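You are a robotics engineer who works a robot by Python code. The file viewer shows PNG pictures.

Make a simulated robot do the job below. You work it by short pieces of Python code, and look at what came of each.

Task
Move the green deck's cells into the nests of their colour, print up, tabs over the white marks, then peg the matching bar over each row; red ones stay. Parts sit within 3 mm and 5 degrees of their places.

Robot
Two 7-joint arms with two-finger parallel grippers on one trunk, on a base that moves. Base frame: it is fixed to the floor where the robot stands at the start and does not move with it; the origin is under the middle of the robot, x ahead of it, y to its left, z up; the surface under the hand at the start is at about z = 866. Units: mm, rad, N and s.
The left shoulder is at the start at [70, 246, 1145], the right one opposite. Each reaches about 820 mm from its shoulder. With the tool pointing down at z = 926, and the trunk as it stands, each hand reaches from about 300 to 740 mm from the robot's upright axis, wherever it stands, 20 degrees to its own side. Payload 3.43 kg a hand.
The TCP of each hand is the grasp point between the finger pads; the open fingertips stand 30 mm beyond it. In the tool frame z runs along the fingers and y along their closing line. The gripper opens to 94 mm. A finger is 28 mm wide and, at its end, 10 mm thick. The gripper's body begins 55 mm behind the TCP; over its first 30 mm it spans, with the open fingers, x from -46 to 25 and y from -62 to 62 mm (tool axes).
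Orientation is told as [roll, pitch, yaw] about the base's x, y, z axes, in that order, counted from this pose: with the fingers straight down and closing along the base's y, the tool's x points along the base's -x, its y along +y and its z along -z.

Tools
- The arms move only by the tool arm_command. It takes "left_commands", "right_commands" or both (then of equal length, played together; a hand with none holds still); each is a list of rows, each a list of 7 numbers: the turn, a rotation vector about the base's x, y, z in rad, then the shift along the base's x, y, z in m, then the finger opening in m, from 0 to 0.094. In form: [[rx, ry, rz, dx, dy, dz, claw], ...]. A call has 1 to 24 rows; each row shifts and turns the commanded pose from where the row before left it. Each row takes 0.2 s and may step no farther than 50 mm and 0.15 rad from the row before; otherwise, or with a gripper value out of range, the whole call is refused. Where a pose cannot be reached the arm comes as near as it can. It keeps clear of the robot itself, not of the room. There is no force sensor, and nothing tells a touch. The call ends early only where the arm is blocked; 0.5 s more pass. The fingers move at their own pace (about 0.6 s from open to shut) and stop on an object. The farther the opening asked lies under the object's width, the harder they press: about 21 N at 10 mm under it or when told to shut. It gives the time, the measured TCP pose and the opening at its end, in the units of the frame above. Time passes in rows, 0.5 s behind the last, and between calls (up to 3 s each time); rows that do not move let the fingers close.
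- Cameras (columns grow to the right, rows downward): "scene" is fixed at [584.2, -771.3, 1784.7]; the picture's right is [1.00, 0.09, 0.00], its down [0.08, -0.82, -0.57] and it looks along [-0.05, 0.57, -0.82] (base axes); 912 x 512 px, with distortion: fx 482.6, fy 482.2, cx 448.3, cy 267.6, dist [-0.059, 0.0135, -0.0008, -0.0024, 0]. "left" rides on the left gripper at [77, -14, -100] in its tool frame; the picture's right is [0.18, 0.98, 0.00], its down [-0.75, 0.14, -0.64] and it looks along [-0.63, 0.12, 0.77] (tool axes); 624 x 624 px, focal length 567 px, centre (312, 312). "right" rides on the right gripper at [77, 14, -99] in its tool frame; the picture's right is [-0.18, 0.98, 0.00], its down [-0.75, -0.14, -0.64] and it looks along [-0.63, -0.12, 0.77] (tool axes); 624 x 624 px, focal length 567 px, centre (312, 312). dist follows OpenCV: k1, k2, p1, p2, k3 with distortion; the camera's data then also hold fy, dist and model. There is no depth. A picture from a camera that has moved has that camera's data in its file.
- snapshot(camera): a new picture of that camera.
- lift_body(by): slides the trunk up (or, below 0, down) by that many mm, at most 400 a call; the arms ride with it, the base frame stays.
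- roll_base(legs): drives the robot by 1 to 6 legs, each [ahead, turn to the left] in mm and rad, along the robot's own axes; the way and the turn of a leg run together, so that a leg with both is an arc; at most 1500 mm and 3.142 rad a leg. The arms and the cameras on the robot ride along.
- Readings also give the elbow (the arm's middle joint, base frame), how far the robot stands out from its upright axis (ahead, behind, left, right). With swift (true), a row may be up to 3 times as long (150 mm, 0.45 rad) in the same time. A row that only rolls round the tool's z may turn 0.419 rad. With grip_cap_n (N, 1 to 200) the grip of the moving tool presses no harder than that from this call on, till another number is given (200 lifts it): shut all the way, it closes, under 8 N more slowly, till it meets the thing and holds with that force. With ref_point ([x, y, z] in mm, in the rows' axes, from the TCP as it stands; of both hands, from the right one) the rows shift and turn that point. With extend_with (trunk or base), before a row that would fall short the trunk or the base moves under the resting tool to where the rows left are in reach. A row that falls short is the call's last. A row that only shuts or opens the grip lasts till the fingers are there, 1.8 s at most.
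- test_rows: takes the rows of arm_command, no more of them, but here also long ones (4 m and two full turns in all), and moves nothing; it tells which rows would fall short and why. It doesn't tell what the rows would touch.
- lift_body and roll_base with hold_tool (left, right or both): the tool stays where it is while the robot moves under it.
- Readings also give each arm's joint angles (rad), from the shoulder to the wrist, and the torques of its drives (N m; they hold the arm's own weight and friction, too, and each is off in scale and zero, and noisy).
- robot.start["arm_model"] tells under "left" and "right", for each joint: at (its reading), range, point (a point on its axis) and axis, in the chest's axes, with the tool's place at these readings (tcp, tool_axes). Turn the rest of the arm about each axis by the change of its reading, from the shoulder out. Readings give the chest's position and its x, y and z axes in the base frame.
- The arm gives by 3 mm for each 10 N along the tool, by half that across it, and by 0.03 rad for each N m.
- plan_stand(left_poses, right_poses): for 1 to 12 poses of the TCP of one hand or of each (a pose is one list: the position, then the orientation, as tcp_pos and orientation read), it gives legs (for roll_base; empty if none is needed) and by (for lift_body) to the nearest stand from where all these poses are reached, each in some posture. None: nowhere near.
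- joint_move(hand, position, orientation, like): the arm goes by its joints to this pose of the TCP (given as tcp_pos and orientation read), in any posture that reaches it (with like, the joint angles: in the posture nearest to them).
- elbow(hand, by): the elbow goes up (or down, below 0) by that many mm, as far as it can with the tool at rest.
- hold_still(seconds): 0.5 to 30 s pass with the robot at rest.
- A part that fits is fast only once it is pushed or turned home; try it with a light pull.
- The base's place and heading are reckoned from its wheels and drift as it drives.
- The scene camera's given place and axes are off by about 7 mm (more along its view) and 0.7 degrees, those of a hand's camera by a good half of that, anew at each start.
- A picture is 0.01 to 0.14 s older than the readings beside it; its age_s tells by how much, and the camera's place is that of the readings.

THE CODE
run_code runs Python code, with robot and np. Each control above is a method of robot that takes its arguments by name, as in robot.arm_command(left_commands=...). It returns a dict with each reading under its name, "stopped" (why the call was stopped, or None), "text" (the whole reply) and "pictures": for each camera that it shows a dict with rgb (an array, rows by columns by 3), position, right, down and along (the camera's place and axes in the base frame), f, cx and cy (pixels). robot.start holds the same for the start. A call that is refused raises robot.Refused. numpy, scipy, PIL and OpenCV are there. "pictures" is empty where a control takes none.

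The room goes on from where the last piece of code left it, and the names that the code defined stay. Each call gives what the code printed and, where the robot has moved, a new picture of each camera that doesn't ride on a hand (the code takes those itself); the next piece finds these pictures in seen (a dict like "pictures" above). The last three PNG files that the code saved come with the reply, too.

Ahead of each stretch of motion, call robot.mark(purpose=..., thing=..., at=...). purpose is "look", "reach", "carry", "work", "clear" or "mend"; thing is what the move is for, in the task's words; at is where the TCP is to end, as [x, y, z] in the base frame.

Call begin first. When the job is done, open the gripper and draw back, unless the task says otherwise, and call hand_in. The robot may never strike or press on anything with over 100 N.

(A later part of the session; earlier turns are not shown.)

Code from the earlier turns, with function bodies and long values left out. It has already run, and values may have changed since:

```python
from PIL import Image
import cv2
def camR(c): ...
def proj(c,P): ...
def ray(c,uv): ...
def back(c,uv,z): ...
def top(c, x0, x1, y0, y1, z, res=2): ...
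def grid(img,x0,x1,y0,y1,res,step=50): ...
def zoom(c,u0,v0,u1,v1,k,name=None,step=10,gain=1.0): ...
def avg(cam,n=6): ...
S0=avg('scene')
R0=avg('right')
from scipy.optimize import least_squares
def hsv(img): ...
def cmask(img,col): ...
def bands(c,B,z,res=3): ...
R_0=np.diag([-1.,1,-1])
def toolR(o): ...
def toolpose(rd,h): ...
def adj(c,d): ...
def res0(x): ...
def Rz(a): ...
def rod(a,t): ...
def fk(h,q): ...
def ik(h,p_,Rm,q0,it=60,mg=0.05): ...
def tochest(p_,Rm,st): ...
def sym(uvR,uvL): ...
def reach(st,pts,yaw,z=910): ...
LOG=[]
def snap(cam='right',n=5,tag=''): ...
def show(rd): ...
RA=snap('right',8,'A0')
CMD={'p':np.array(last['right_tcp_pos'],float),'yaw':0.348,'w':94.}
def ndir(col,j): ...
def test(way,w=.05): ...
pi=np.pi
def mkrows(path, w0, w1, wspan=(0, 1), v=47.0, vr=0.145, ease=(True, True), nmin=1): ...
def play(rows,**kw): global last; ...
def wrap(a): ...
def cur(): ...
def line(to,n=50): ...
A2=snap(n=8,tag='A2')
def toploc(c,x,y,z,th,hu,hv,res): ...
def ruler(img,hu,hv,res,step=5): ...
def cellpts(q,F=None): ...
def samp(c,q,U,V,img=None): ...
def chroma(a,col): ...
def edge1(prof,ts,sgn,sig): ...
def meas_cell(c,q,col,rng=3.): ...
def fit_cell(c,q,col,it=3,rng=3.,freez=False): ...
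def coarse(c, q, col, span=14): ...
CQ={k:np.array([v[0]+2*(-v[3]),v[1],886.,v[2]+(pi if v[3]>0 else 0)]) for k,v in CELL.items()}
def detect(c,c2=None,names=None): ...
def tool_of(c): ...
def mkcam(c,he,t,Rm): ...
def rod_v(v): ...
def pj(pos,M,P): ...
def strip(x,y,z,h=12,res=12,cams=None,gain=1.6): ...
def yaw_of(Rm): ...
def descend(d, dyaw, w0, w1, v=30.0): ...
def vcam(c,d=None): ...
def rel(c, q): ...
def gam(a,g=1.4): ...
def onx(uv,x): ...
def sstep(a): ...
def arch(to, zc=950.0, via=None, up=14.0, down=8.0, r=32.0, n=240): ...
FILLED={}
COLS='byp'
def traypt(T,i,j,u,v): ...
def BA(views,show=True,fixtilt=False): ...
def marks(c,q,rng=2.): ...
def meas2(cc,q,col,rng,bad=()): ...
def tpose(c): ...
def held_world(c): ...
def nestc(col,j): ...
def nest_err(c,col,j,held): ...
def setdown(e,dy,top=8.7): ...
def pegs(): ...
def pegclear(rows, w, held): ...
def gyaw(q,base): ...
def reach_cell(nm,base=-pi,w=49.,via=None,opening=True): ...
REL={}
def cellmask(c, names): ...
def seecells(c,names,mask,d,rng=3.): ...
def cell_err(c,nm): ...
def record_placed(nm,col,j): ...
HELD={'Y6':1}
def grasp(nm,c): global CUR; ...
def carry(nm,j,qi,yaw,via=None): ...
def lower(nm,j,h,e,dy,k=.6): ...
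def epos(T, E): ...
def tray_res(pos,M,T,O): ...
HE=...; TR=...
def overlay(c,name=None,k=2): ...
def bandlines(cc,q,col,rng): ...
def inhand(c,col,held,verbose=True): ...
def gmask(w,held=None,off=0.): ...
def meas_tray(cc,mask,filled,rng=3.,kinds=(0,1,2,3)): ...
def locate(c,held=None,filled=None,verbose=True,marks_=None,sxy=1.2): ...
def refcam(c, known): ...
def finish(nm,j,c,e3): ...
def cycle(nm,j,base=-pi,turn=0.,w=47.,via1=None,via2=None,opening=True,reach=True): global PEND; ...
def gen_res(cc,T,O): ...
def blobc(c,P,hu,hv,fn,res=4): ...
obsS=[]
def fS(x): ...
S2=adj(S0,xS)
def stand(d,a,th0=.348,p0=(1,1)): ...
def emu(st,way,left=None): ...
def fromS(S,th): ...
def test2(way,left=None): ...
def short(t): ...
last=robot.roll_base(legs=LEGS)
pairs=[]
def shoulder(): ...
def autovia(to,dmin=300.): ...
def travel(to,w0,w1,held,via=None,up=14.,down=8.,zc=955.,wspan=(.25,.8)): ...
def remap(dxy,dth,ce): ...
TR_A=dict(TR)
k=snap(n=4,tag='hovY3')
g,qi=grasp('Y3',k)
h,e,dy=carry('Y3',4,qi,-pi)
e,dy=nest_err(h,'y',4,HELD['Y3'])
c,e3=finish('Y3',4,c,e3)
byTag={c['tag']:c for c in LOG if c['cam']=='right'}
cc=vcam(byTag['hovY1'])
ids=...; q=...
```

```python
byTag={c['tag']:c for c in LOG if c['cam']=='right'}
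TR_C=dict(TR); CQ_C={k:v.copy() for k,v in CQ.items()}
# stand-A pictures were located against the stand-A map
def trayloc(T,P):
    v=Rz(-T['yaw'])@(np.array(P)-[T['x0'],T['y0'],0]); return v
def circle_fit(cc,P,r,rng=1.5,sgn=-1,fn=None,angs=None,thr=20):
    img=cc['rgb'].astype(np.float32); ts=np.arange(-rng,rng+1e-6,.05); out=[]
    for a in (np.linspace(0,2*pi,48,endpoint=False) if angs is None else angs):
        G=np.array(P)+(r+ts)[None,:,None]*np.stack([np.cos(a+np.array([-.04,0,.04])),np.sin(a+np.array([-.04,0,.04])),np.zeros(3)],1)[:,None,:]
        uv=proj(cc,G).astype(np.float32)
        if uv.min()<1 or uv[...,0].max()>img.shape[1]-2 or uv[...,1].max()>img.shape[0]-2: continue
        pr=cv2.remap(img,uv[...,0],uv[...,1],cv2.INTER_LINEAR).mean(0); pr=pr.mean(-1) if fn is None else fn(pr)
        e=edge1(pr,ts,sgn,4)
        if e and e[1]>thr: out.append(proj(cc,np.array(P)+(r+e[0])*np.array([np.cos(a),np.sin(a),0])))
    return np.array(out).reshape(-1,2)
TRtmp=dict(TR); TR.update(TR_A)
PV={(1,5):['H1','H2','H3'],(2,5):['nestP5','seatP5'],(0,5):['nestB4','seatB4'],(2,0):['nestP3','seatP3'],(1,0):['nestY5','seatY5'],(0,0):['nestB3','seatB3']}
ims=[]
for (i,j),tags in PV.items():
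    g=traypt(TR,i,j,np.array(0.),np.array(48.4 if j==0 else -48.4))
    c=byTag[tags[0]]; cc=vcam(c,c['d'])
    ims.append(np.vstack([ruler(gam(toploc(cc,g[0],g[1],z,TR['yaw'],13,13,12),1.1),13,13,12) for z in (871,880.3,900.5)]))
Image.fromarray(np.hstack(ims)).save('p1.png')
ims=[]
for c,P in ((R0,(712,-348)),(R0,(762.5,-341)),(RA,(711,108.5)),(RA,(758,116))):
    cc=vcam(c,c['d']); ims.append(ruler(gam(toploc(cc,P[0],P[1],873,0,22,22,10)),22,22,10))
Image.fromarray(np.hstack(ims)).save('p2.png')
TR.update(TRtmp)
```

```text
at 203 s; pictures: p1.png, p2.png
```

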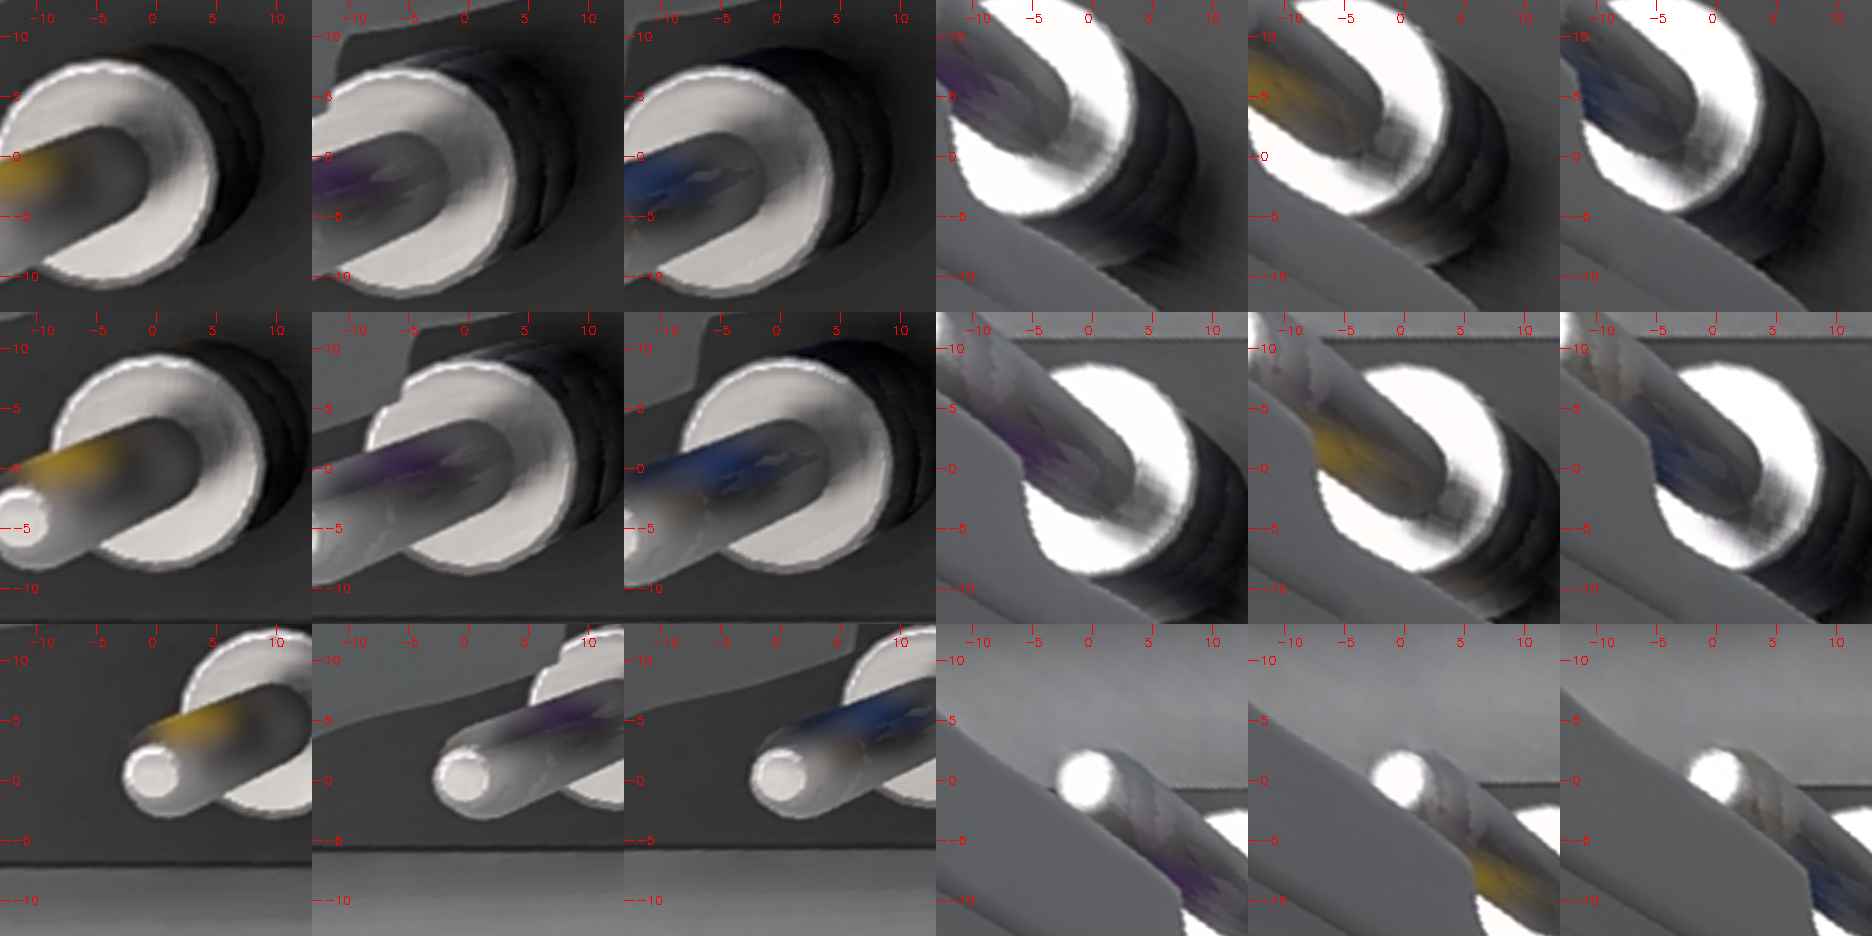

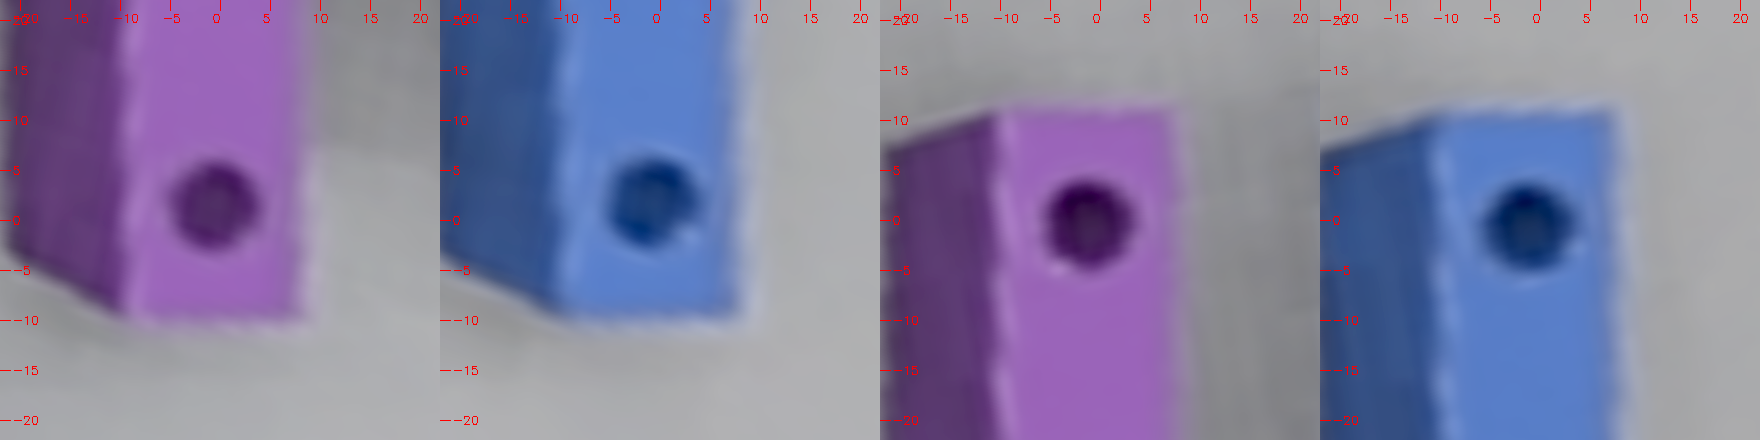

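```python
PV_=48.3
def t2m(P,T=None):
    T=T or TR; return np.asarray(P,float)@Rz(T['yaw']).T+[T['x0'],T['y0'],0]
def m2t(P,T=None):
    T=T or TR; return (np.asarray(P,float)-[T['x0'],T['y0'],0])@Rz(T['yaw'])
def pegT(i,end,z=880.3): return np.array([i*TR['px'],PV_ if end==0 else -5*TR['py']-PV_,z])
def cam2t(c,T):
    c2=dict(c); c2['position']=m2t(c['position'],T); c2['right'],c2['down'],c2['along']=camR(c)@Rz(T['yaw']); return c2
ST0=cam2t(S2,TR_A)
obsT=[(m2t(P,TR_A),uv,sg*1.5) for P,uv,sg in obsS[:-3]]
for it in range(3):
    col_=[]
    for i in range(3):
        for end in (0,1):
            P=pegT(i,end); a0=np.arctan2(*(P-ST0['position'])[1::-1])
            angs=a0+np.linspace(.9 if end==0 else .6,2*pi-(.9 if end==0 else .6),30)
            uv=circle_fit(ST0,P,9.,3.,-1,angs=angs,thr=5); col_.append((P,uv))
    base=ST0
    def fT(x):
        cc=adj(base,x[:6]); r_=[(proj(cc,P)-uv)/sg for P,uv,sg in obsT]
        for P,uv in col_: r_.append((np.linalg.norm(back(cc,uv,P[2])-P,axis=1)-x[6])/.6)
        return np.concatenate(r_+[x[:3]/8,x[3:6]/.012])
    o=least_squares(fT,np.r_[np.zeros(6),9],x_scale=[1,1,1,.001,.001,.001,1],loss='soft_l1'); ST0=adj(base,o.x[:6]); print(np.round(o.x,4),o.cost)
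def circ(X,r0):
    o=least_squares(lambda x:np.linalg.norm(X[:,:2]-x[:2],axis=1)-x[2],[*X[:,:2].mean(0),r0],loss='soft_l1',f_scale=.2); return o.x
for P,uv in col_: print(P,len(uv),np.round(circ(back(ST0,uv,P[2]),9)-[P[0],P[1],0],2))
def scam(c):
    c2=dict(ST0); c2['rgb']=c['rgb']; return c2
def hole(cc,P,rng=4.,fn=None):
    # centre of a dark hole in a bar's top, at height P[2]
    P=np.array(P,float)
    for it in range(5):
        a=toploc(cc,P[0],P[1],P[2],0,9,9,5).astype(float).max(-1); g=(np.arange(90)+.5)/5-9; U,V=np.meshgrid(g,-g); R_=np.hypot(U,V)
        bg=np.median(a[(np.abs(V)>7)&(np.abs(U)<4)&(np.abs(V)<8.5)]); w=np.clip((bg-a)/bg-.1,0,None)*(R_<6.8)
        P[:2]+=[(w*U).sum()/w.sum(),(w*V).sum()/w.sum()]
    return P,w.max()
SN=snap('scene',6,'bars0'); cs=scam(SN); c0=scam(S0)
H0={'p':[(710.9,109),(712.3,-347.6)],'b':[(757.9,116.2),(762.7,-340.3)],'y':[(934,-18.3),(872.8,-470.5)]}; HOLES={}
for k,v in H0.items():
    HOLES[k]=np.array([hole(c0,m2t([*p_,872.],TR_A))[0] for p_ in v]); H1_=np.array([hole(cs,p_)[0] for p_ in HOLES[k]])
    print(k,np.round(t2m(HOLES[k],TR_A),2).tolist(),'len %.2f'%np.linalg.norm(HOLES[k][0]-HOLES[k][1]),'now',np.round(H1_-HOLES[k],2).tolist())
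print('pegs',pegT(0,0)[1]-pegT(0,1)[1])
```

```text
[-2.4816  0.4103  1.8559 -0.0013 -0.0028 -0.      9.005 ] 25.675506619316224
[-0.1271  0.0026  0.0208 -0.     -0.0002  0.      9.0099] 25.876534377440002
[-0.0071 -0.0033 -0.0008  0.     -0.      0.      9.0099] 25.83074432319583
[  0.   48.3 880.3] 30 [ 0.07 -0.1   8.81]
[   0.         -408.64336381  880.3       ] 30 [ 0.02 -0.01  8.84]
[ 98.07437144  48.3        880.3       ] 30 [ 0.17 -0.07  8.83]
[  98.07437144 -408.64336381  880.3       ] 30 [ 0.1  -0.07  9.1 ]
[196.14874288  48.3        880.3       ] 30 [-0.14  0.04  9.09]
[ 196.14874288 -408.64336381  880.3       ] 30 [-0.04  0.07  9.27]
p [[711.54, 109.09, 872.0], [712.68, -347.63, 872.0]] len 456.73 now [[-0.03, -0.04, 0.0], [0.14, -0.07, 0.0]]
b [[758.73, 116.58, 872.0], [763.05, -340.26, 872.0]] len 456.86 now [[-0.01, 0.11, 0.0], [0.03, -0.23, 0.0]]
y [[934.22, -17.24, 872.0], [873.57, -470.03, 872.0]] len 456.84 now [[-0.13, 0.01, 0.0], [-0.01, -0.01, 0.0]]
pegs 456.94336381243306
at 203 s; pictures: none, as the robot has not moved
```

```python
def barpose(k):
    H=t2m(HOLES[k]); ce=H.mean(0); d=H[0]-H[1]; return ce,np.arctan2(d[1],d[0])-2*pi
ce,yw=barpose('p'); print(ce,yw)
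rows=travel([ce[0],ce[1],932,yw],47,30,False,down=0)
print(len(rows),robot.test_rows(right_commands=rows)['text'])
for k,i in (('p',2),('b',0)):
    c_,y_=barpose(k); n=t2m((pegT(i,0)+pegT(i,1))/2)
    print(k,test([[ce[0],ce[1],955,yw],[c_[0],c_[1],955,y_],[c_[0],c_[1],894,y_],[c_[0],c_[1],955,y_],[n[0],n[1],955,-1.5*pi],[n[0],n[1],913,-1.5*pi]]))
robot.mark(purpose='clear',thing='purple cell',at=list(map(float,CMD['p']+[0,0,40])))
play([[0,0,0,0,0,0,.047]]); REL['P2']=snap(n=4,tag='relP2'); record_placed('P2','p',4); PEND=None
robot.mark(purpose='reach',thing='purple bar',at=[float(ce[0]),float(ce[1]),894.])
play(rows)
KB=snap(n=6,tag='hovbarp'); Image.fromarray(KB['rgb']).resize((1248,1248),Image.LANCZOS).save('p1.png')
SN=snap('scene',6,'cells')
Image.fromarray(top(scam(SN),-60,260,-430,70,879.6,3.5)).save('p2.png')
```

```text
[ 712.60008396 -118.98718447  872.        ] -4.708394957039408
12 every row is in reach
p every row is in reach
b every row is in reach
  t 203.3 n 1 cmd [ 623.6 -458.9  903.8] -6.282 err [-1.1 -0.5  0. ] [0.002, 0.001] 0.004 w 47.3 q [2.65 1.79 0.6  1.2  0.73 1.94 2.22] cz 1144.5
  in hand [  0.83   0.09 -24.36] 0.0004 [2, 3, 4, 5, 0, 1] 10 rms 0.53
  loc relP2 [ 0  0  3 10  0  0] {'P5': 2} d [-1.22 -0.42 -0.74] sd [0.16 0.09 0.1 ] rms 0.55
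  PLACED P2 p 4 off [-0.21 -0.7   8.39] yaw -0.1 deg
  t 206.5 n 12 cmd [ 712.6 -119.   932. ] -4.708 err [-0.9 -1.3  0. ] [0.002, -0.003] 0.004 w 29.8 q [2.22 1.1  0.68 1.66 1.4  1.5  1.72] cz 1144.5
at 207 s; pictures: scene, p1.png, p2.png
```

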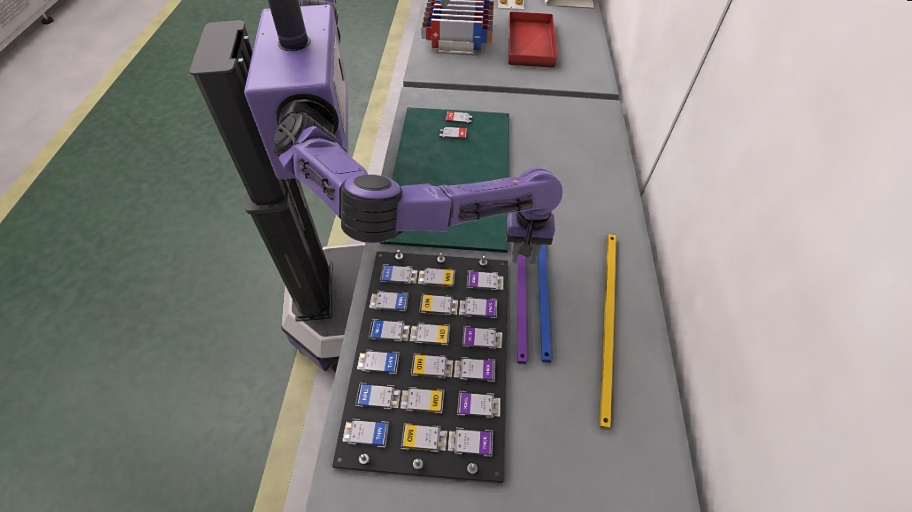

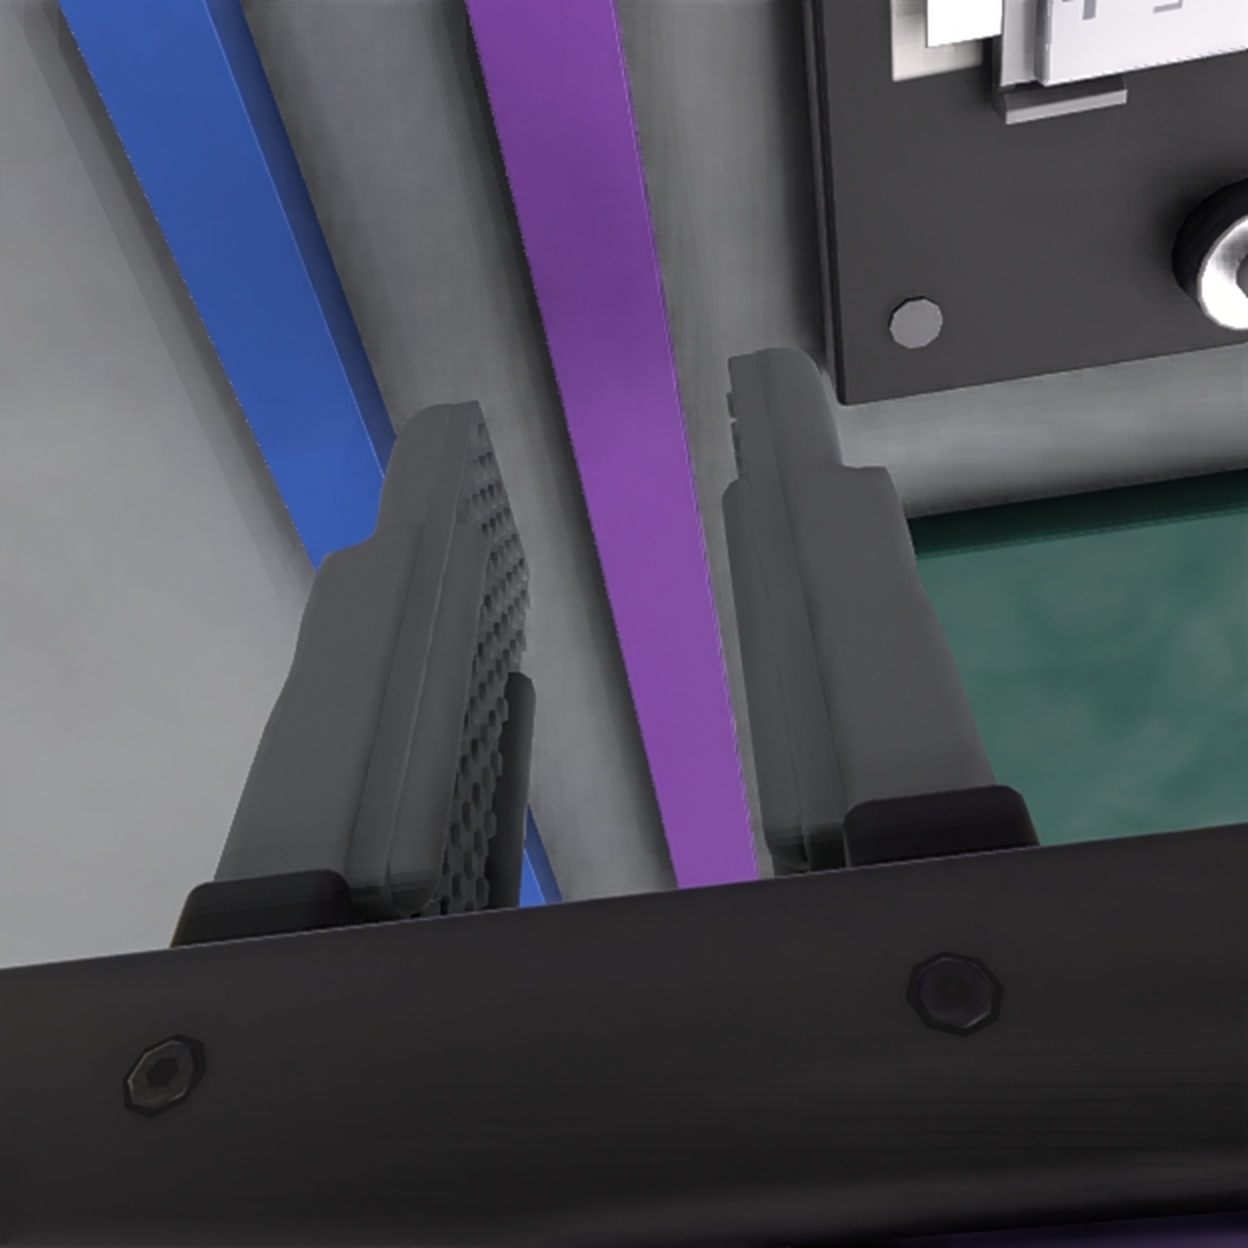

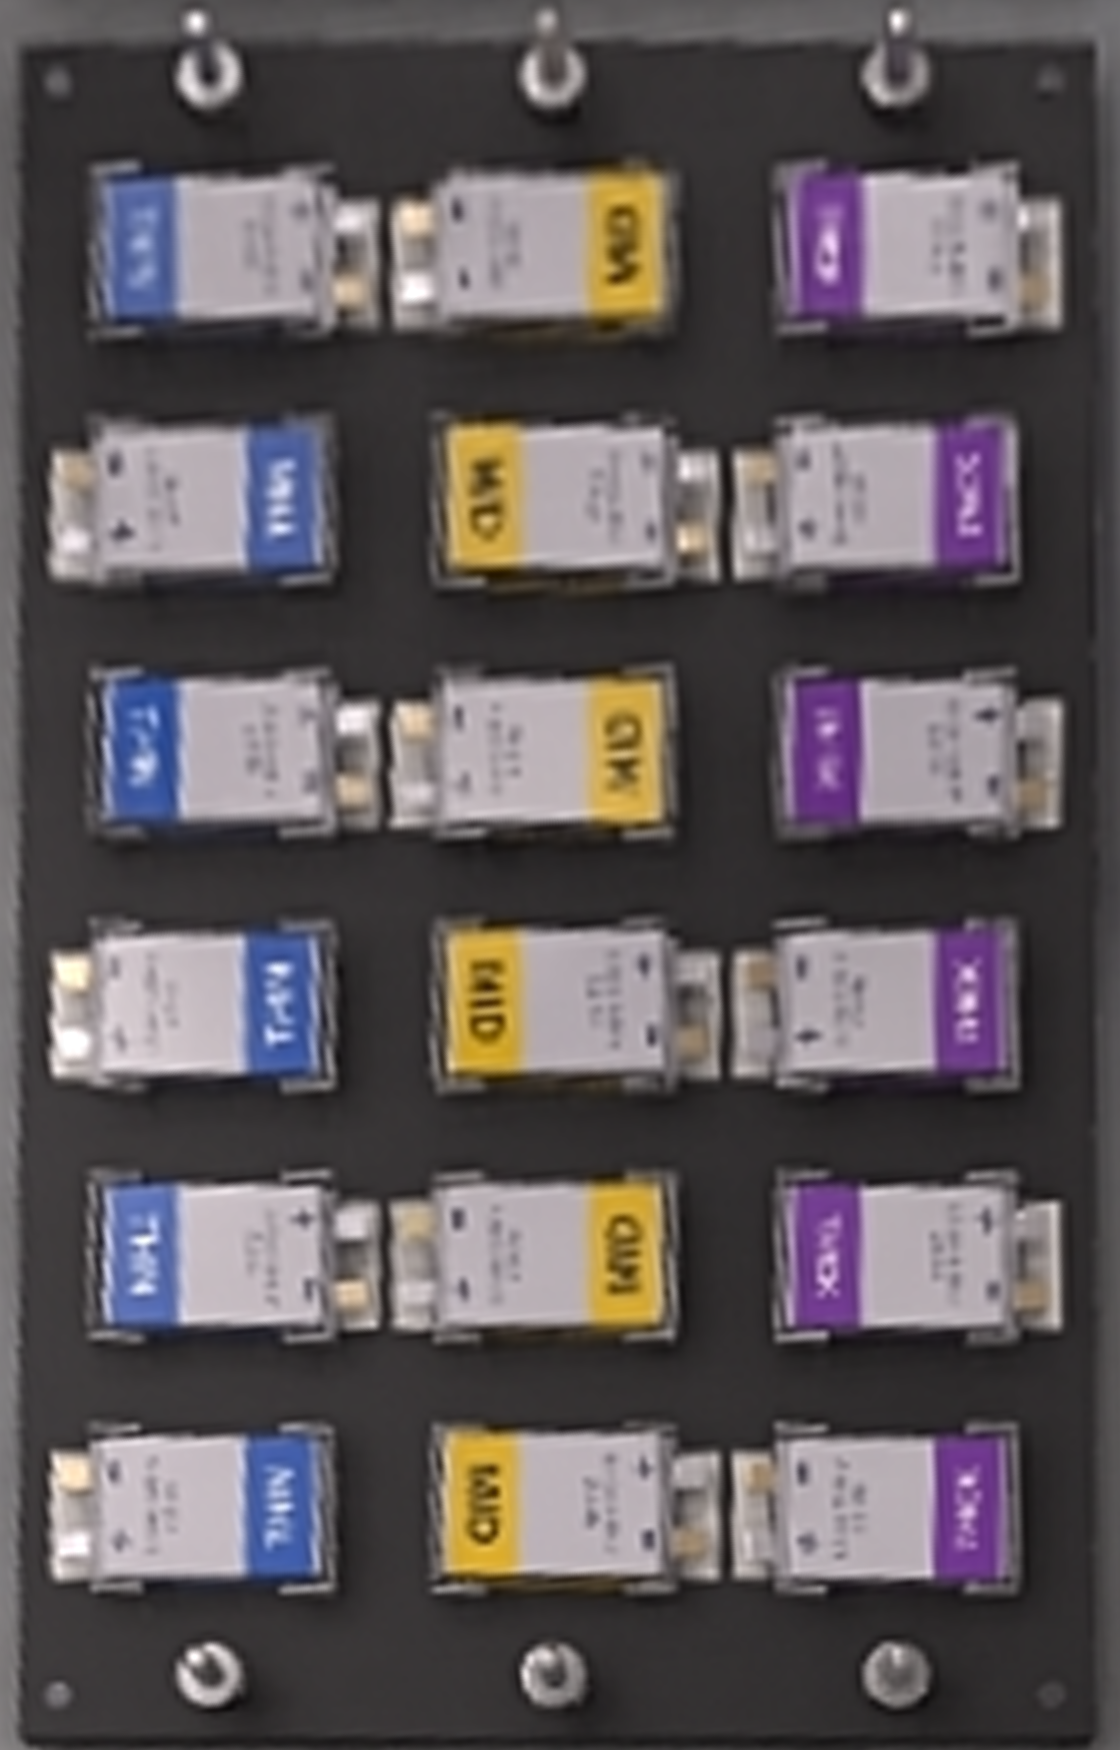

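```python
def cT(c,T,d=None): return cam2t(vcam(c,c.get('d') if d is None else d),T)
def screw(cc,P,z=871.6):
    P=np.array([P[0],P[1],z])
    for it in range(3):
        uv=circle_fit(cc,P,3.8,2.5 if it==0 else 1.,-1,thr=10); x=circ(back(cc,uv,z),3.8); P[:2]=x[:2]
    return P,x[2],len(uv)
TR.update(TR_A)
for t in ('nestP3','seatP3','relP3'): print(t,screw(cT(byTag[t],TR_A),(241,46)))
TR.update(TR_C)
KB['T']=tool_of(KB); locate(KB,marks_=[])
cc=cT(KB,TR,np.zeros(6)); print('hover',screw(cc,(241,46)))
def bar_edges(cc,ce,th,col,us,hw=9.3,rng=3.5,mask=None,thr=12):
    # edge points of the bar's top, as offsets across it
    out=[]; img=cc['rgb'].astype(np.float32); ts=np.arange(-rng,rng+1e-6,.05); q=np.r_[ce,th]
    for sg in (-1,1):
        for u in us:
            T,O=np.meshgrid(sg*(hw+ts),u+np.linspace(-2,2,9)); a=samp(cc,q,O,T,img)
            if mask is not None:
                w=np.round(proj(cc,cellpts(q,np.array([[u,sg*(hw+1)],[u,sg*(hw-1)]])))).astype(int)
                if w.min()<0 or w.max()>623 or mask[w[:,1],w[:,0]].any(): continue
            e=edge1(chroma(a,col).mean(0),ts,-1,4)
            if e and e[1]>thr: out.append((sg,u,sg*(hw+e[0])))
    return np.array(out).reshape(-1,3)
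cm=vcam(KB); E=bar_edges(cm,ce,yw,'p',np.arange(-45,100,6.),mask=gmask(29.8))
for sg in (-1,1):
    e=E[E[:,0]==sg]; k=np.polyfit(e[:,1],e[:,2],1); print(sg,len(e),k,np.std(np.polyval(k,e[:,1])-e[:,2]))
print(KB['T'][0],yaw_of(KB['T'][1])-2*pi)
Image.fromarray(ruler(gam(toploc(cm,730,-130,872,0,70,25,12)),70,25,12)).save('p1.png')
```

```text
nestP3 (array([240.93665987,  52.32693153, 871.6       ]), np.float64(3.7528193172710584), 48)
seatP3 (array([240.92160501,  52.23081404, 871.6       ]), np.float64(3.746299392003808), 48)
relP3 (array([240.94223377,  52.2433851 , 871.6       ]), np.float64(3.746353864796385), 48)
  loc hovbarp [0 0 1 3 0 0] {} d [-0.6   0.08  0.04] sd [0.21 0.24 0.69] rms 0.04
hover (array([241.50417252,  52.18562054, 871.6       ]), np.float64(3.7643240760727714), 48)
-1 25 [ 0.00118177 -9.06168986] 0.016459585406704214
1 25 [0.00091827 9.00227136] 0.03099898538019144
[ 711.74798309 -119.44652692  932.1115611 ] -4.70369129619191
at 207 s; pictures: p1.png
```

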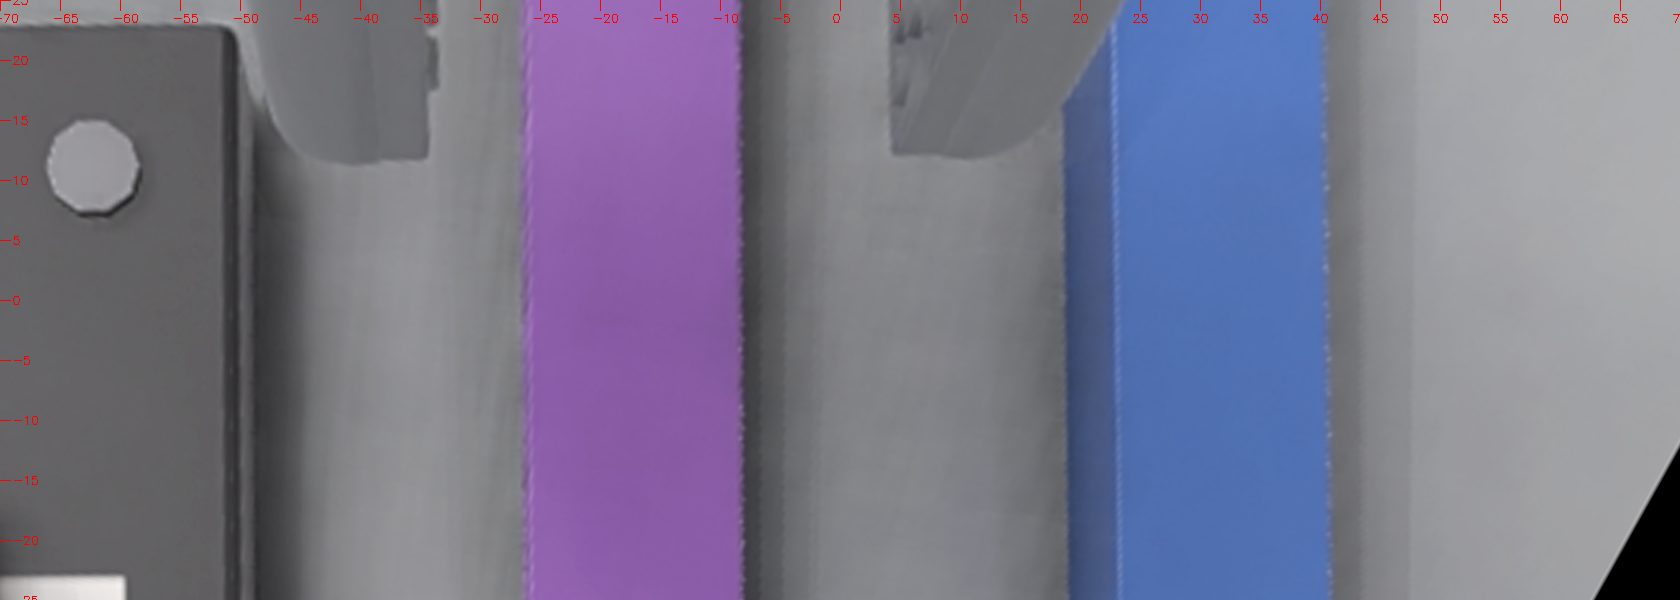

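```python
def bar_inhand(c,col,z=None,verbose=True):
    # lateral offset, yaw and height of the bar's top in the hand's level frame
    cc=mkcam(c,HE,np.zeros(3),R_0); z=-22. if z is None else z; ce_=np.array([0,0,z]); mask=gmask(c['rd']['right_gripper_width'])
    E=bar_edges(cc,ce_,0.,col,np.arange(-56,66,4.),9.,3.5,mask); ks={}
    for sg in (-1,1):
        e=E[E[:,0]==sg]
        if len(e)>5:
            k=np.polyfit(e[:,1],e[:,2],1); g=np.abs(np.polyval(k,e[:,1])-e[:,2])<.15
            if g.sum()>4: k=np.polyfit(e[g,1],e[g,2],1)
            ks[sg]=k
            if verbose: print('   side',sg,len(e),g.sum(),'u %.0f..%.0f'%(e[0,1],e[-1,1]),'slope %.4f off %.2f'%tuple(k))
    return ks
t,Rm=KB['T']; d=np.array([ce[0]-t[0],ce[1]-t[1],894-t[2]]); dy=yw+.001-(yaw_of(Rm)-2*pi); print(d,dy)
play(descend(d,dy,30,30,v=22.))
G=snap(n=5,tag='prebarp'); G['T']=tool_of(G); bar_inhand(G,'p',872-G['T'][0][2]); print(G['T'][0],screw(cT(G,TR,np.zeros(6)),(241,52)))
play([[0,0,0,0,0,0,.006]])
G2=snap(n=5,tag='gripbarp'); G2['T']=tool_of(G2); bar_inhand(G2,'p',872-G2['T'][0][2]); print(G2['T'][0],screw(cT(G2,TR,np.zeros(6)),(241,52)))
Image.fromarray(np.hstack([G['rgb'],G2['rgb']])).resize((1872,936),Image.LANCZOS).save('p1.png')
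SN=snap('scene',4,'gripbarp'); print(hole(scam(SN),HOLES['p'][1])[0]-HOLES['p'][1])
```

```text
[  0.85210087   0.45934244 -38.1115611 ] -0.003703660847497403
  t 207.6 n 3 cmd [ 713.5 -118.5  893.9] -4.712 err [-3.  -1.7  1. ] [0.002, -0.001] 0.007 w 29.8 q [2.13 1.09 0.69 1.65 1.41 1.4  1.77] cz 1144.5
   side -1 31 31 u -56..64 slope -0.0024 off -10.54
   side 1 25 24 u -52..64 slope -0.0017 off 7.55
[ 711.47920553 -118.92405767  895.24035148] (array([241.68940482,  52.14001614, 871.6       ]), np.float64(3.76906847038282), 48)
  t 208.3 n 1 cmd [ 713.5 -118.5  893.9] -4.712 err [-3.  -1.6  1. ] [0.004, -0.001] 0.002 w 17.5 q [2.13 1.09 0.69 1.65 1.41 1.4  1.77] cz 1144.5
   side -1 21 21 u -56..64 slope 0.0011 off -8.84
   side 1 9 9 u -52..-20 slope -0.0019 off 9.08
[ 710.91056143 -118.57544454  894.95920484] (array([241.21941295,  52.26282461, 871.6       ]), np.float64(3.7622621498978828), 48)
[-2.00919214 -0.07096966  0.        ]
at 208 s; pictures: scene, p1.png
```

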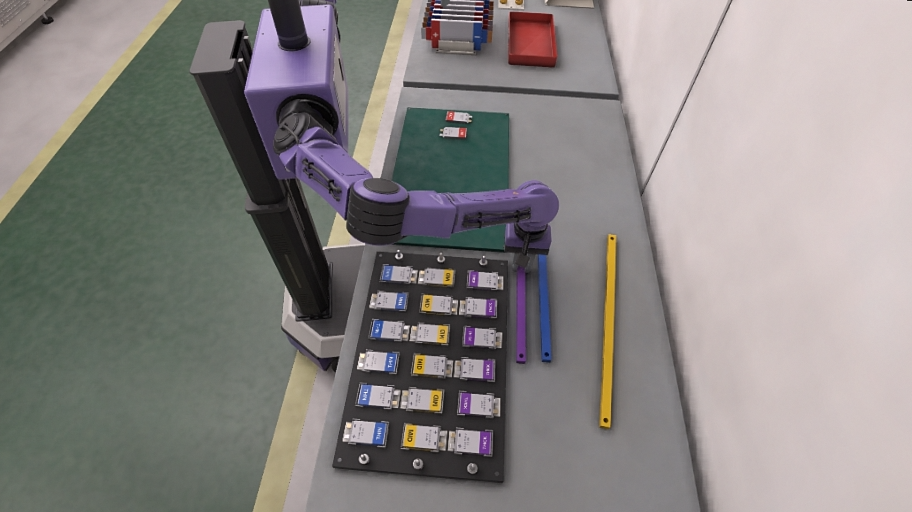

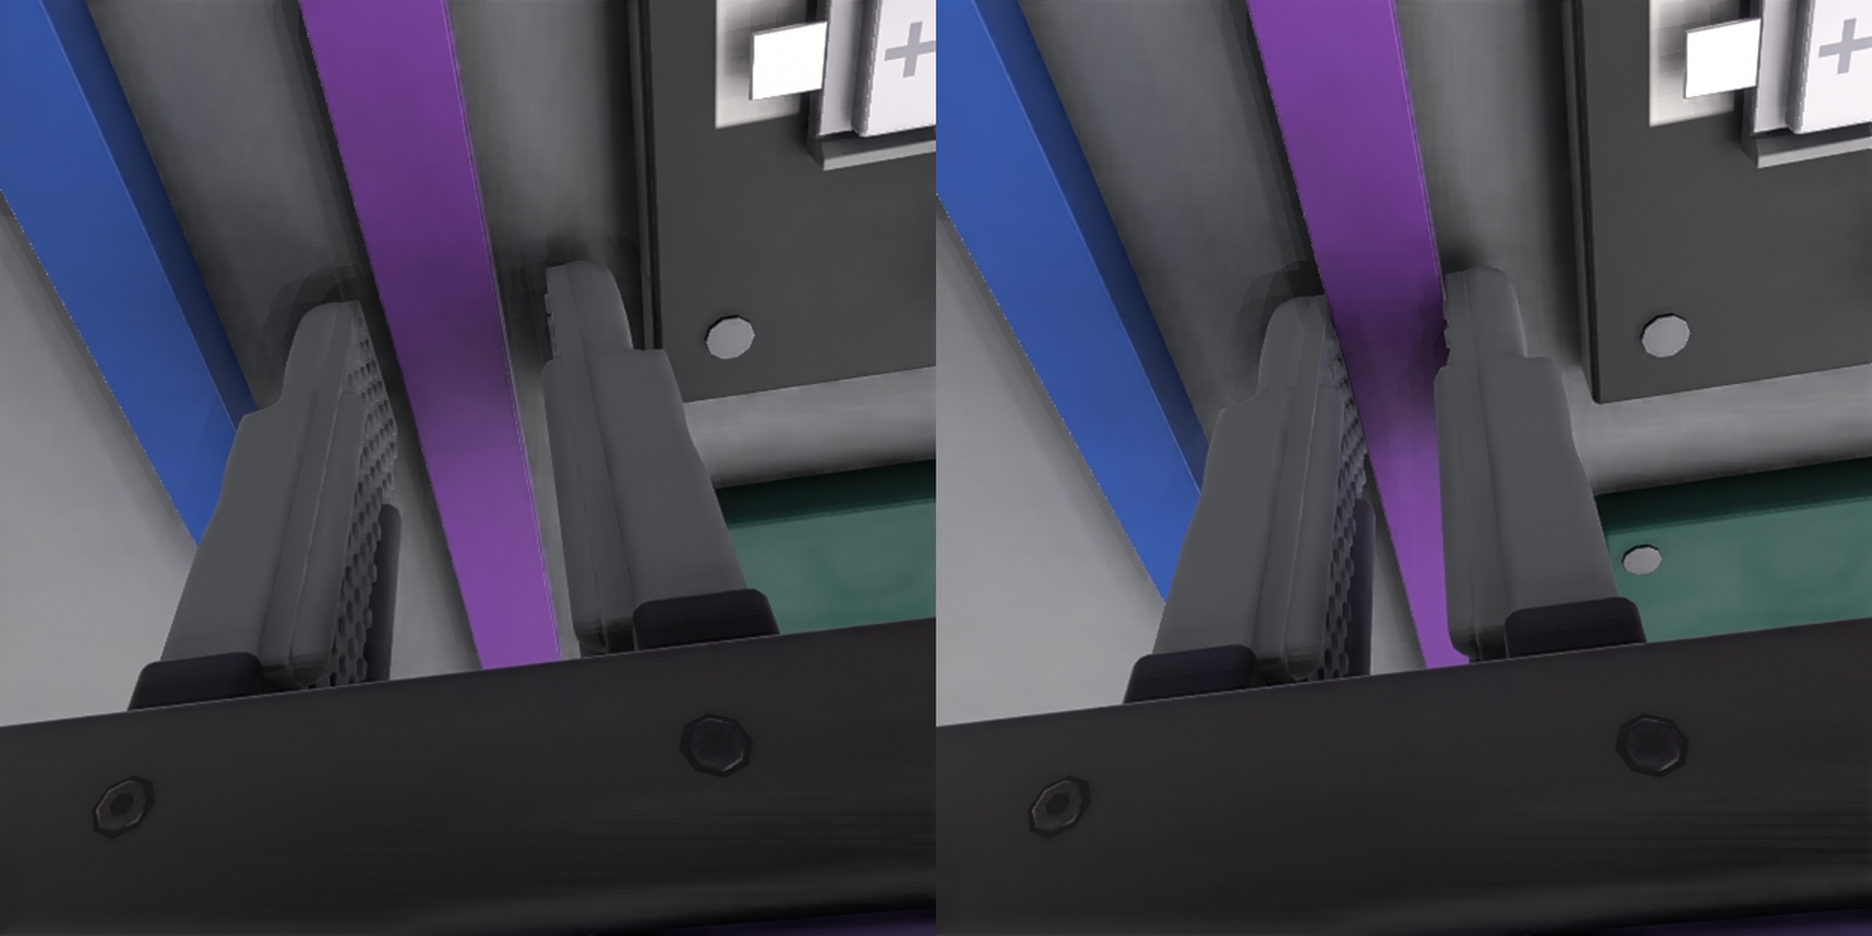

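```python
def rowc(i): return t2m((pegT(i,0)+pegT(i,1))/2)
def carry_bar(col,along,ztop,yaw0=-1.5*pi,via=None):
    i=COLS.index(col); n=rowc(i); to=[n[0],n[1]-along,901+6+12.5-ztop,yaw0+TR['yaw']]
    rows=mkrows(arch(to,zc=to[2]+13,up=25,down=4,r=36,via=via),6,6,v=40.,vr=.06)
    tt=robot.test_rows(right_commands=rows[:24])['text']; assert 'every row' in tt,tt
    robot.mark(purpose='carry',thing={'p':'purple','b':'blue','y':'yellow'}[col]+' bar',at=[float(to[0]),float(to[1]),float(892.8-ztop)])
    play(rows)
def check_bar(col,along,ztop,tag):
    i=COLS.index(col); h=snap(n=5,tag=tag); h['T']=tool_of(h); ks=bar_inhand(h,col,ztop)
    # hand against the tray: cells and marks to the sides of the bar
    global gmask
    g0=gmask
    def gm(w,held=None,off=0.):
        m=g0(w); TCc=mkcam(A2,HE,np.zeros(3),np.eye(3))
        P=np.array([[x,y,z] for x in (-90,75) for y in (-10,10) for z in (-ztop-1,-ztop+13)],float)
        cv2.fillConvexPoly(m,cv2.convexHull(np.round(proj(TCc,P)).astype(np.int32)),1); return m
    gmask=gm
    try: locate(h)
    finally: gmask=g0
    t,Rm=tpose(h); k=ks[-1]; lat=k[1]+8.96; ends=[]
    for end,sg in ((0,1),(1,-1)):
        u=along+sg*228.4; P=t+Rm@R_0@np.array([u,lat+k[0]*u,ztop]); ends.append(m2t(P))
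    sc=snap('scene',6,tag); cs=scam(sc); out=[]
    for end in (0,1):
        Ps,w=hole(cs,ends[end]); g=pegT(i,end)
        print('  end',end,'hand camera: hole - pin',np.round((ends[end]-g)[:2],2),'bar top z %.1f'%ends[end][2],'| scene:',np.round((Ps-g)[:2],2),'contrast %.2f'%w)
        out.append((ends[end]-g,Ps-g,w))
    print('  true-cmd',np.round(t-CMD['p'],2),'yaw %.4f'%wrap(yaw_of(Rm)-CMD['yaw']),'torques',last['right_joint torques'])
    ims=[ruler(gam(toploc(cs,*pegT(i,end)[:2],ends[end][2],0,26,26,12)),26,26,12) for end in (0,1)]
    Image.fromarray(np.hstack([overlay(h,k=1)]+ims)).save('p1.png')
    return h,out
AL,ZT=-.4,-23.
carry_bar('p',AL,ZT)
h,out=check_bar('p',AL,ZT,'barhovp')
```

```text
t 210.7 n 9 cmd [ 622.9 -350.7  942.5] -4.710 err [-1.3 -1.9  0.2] [0.003, -0.003] 0.000 w 17.4 q [2.49 1.85 0.83 1.63 0.6  2.17 0.87] cz 1141.6
   side -1 17 3 u -52..60 slope 0.0117 off -9.46
   side 1 9 9 u -52..-20 slope 0.0065 off 9.50
  loc barhovp [ 0  0  6 11  0  0] {'Y2': 4} d [ 1.16 -1.3  -0.58] sd [0.16 0.14 0.29] rms 0.45
  end 0 hand camera: hole - pin [-3.3  -0.94] bar top z 920.9 | scene: [-1.46 -1.57] contrast 0.77
  end 1 hand camera: hole - pin [ 1.23 -0.81] bar top z 920.6 | scene: [-0.71 -0.97] contrast 0.62
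  true-cmd [-1.47 -0.89  1.24] yaw -0.0018 torques [5.45, -15.27, 9.61, 1.12, -0.02, -0.05, -0.16]
at 211 s; pictures: scene, p1.png
```

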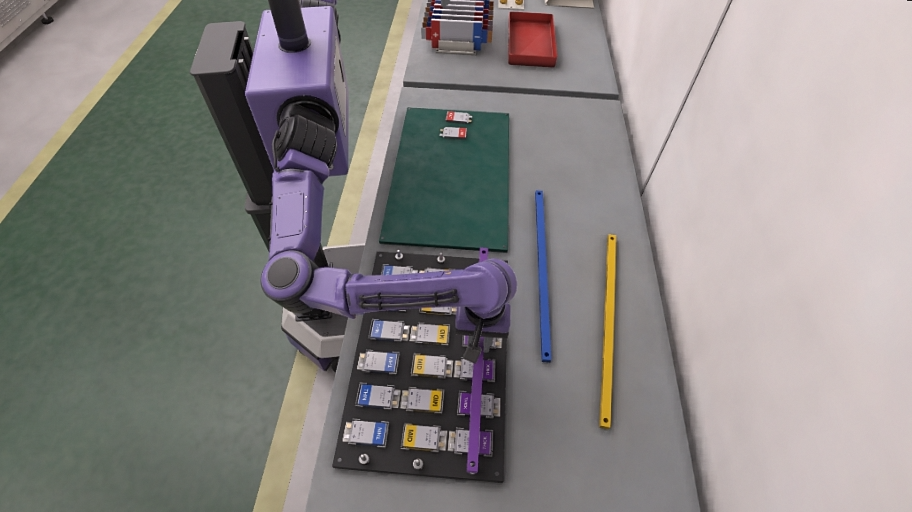

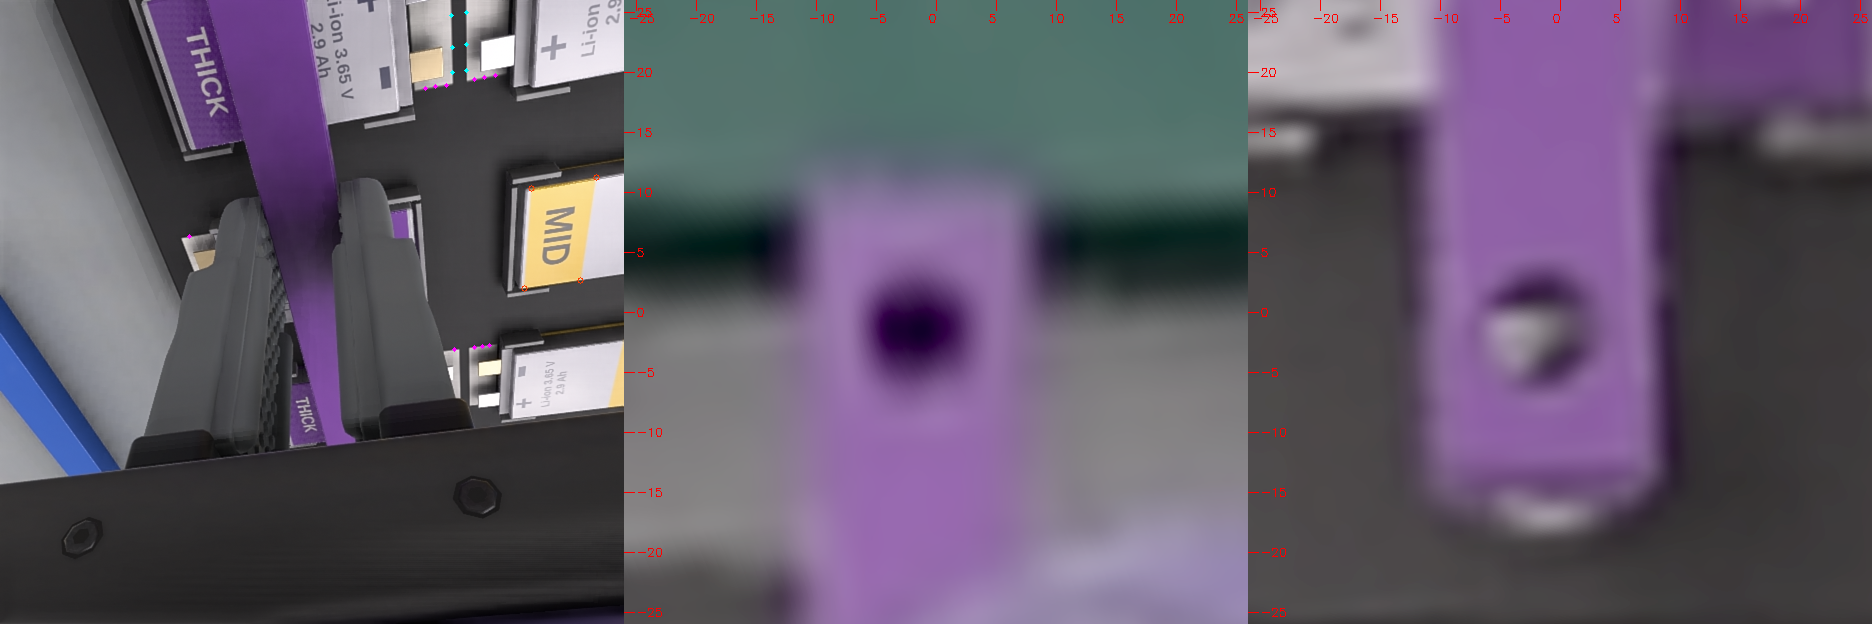

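```python
def scene_ends(col,zs,tag):
    i=COLS.index(col); sc=snap('scene',6,tag); cs=scam(sc); res=[]
    for end in (0,1):
        g=pegT(i,end); P=np.array([g[0],g[1],zs[end]]); sg=1 if end==0 else -1
        # across: middle of the bar's colour beside the hole ; along: the bar's end and the hole
        U,V=np.meshgrid(np.arange(-16,16.01,.2),sg*np.array([-9,-8,-7,7,8]))
        a=samp(cs,np.r_[P,0],U,V); f=chroma(a,col).mean(0); e0=edge1(f[:80],U[0,:80],1,5); e1=edge1(f[80:],U[0,80:],-1,5)
        x=(e0[0]+e1[0])/2 if e0 and e1 else np.nan
        Pc=P+[0 if np.isnan(x) else x,0,0]
        for it in range(4):
            a=chroma(toploc(cs,*Pc,0,8,8,5).astype(float),col); gq=(np.arange(80)+.5)/5-8; U2,V2=np.meshgrid(gq,-gq); R_=np.hypot(U2,V2)
            bg=np.median(a[(np.abs(V2)>6.5)&(np.abs(U2)<4)]); w=np.clip((bg-a)/bg-.15,0,.5)*(R_<6.3)
            Pc[:2]+=[(w*U2).sum()/w.sum(),(w*V2).sum()/w.sum()]
        print('  scene end',end,'x by sides %.2f'%x,'hole',np.round((Pc-g)[:2],2)); res.append((x,*(Pc-g)[:2]))
    return np.array(res),cs
def endviews(col,zs,cs,h,name='p1.png'):
    i=COLS.index(col)
    ims=[ruler(gam(toploc(cs,*pegT(i,end)[:2],zs[end],0,26,26,12)),26,26,12) for end in (0,1)]
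    Image.fromarray(np.hstack([h['rgb']]+ims)).save(name)
res,cs=scene_ends('p',(920.9,920.6),'b1')
dx,dy_=1.2,1.0
tq0=np.array(last['right_joint torques'])
play([[0,0,0,dx/1000,dy_/1000,-.002,.006]]+[[0,0,0,0,0,-.004,.006]]*3)
h=snap(n=4,tag='engp'); h['T']=tool_of(h); zt=h['T'][0][2]+ZT; print(zt,np.round(np.array(last['right_joint torques'])-tq0,2))
res,cs=scene_ends('p',(zt,zt),'b2'); endviews('p',(zt,zt),cs,h)
```

```text
scene end 0 x by sides -1.65 hole [-1.63 -1.59]
  scene end 1 x by sides -1.39 hole [-1.45 -1.58]
  t 212.0 n 4 cmd [ 624.1 -349.7  928.5] -4.710 err [-1.7 -1.   1. ] [0.002, -0.001] 0.000 w 17.4 q [2.51 1.86 0.79 1.63 0.62 2.12 0.9 ] cz 1141.6
905.8302181475034 [ 0.2   1.43 -0.58  0.07  0.01  0.31  0.01]
  scene end 0 x by sides -0.75 hole [-0.79 -0.55]
  scene end 1 x by sides -0.42 hole [-0.47 -0.52]
at 212 s; pictures: scene, p1.png
```

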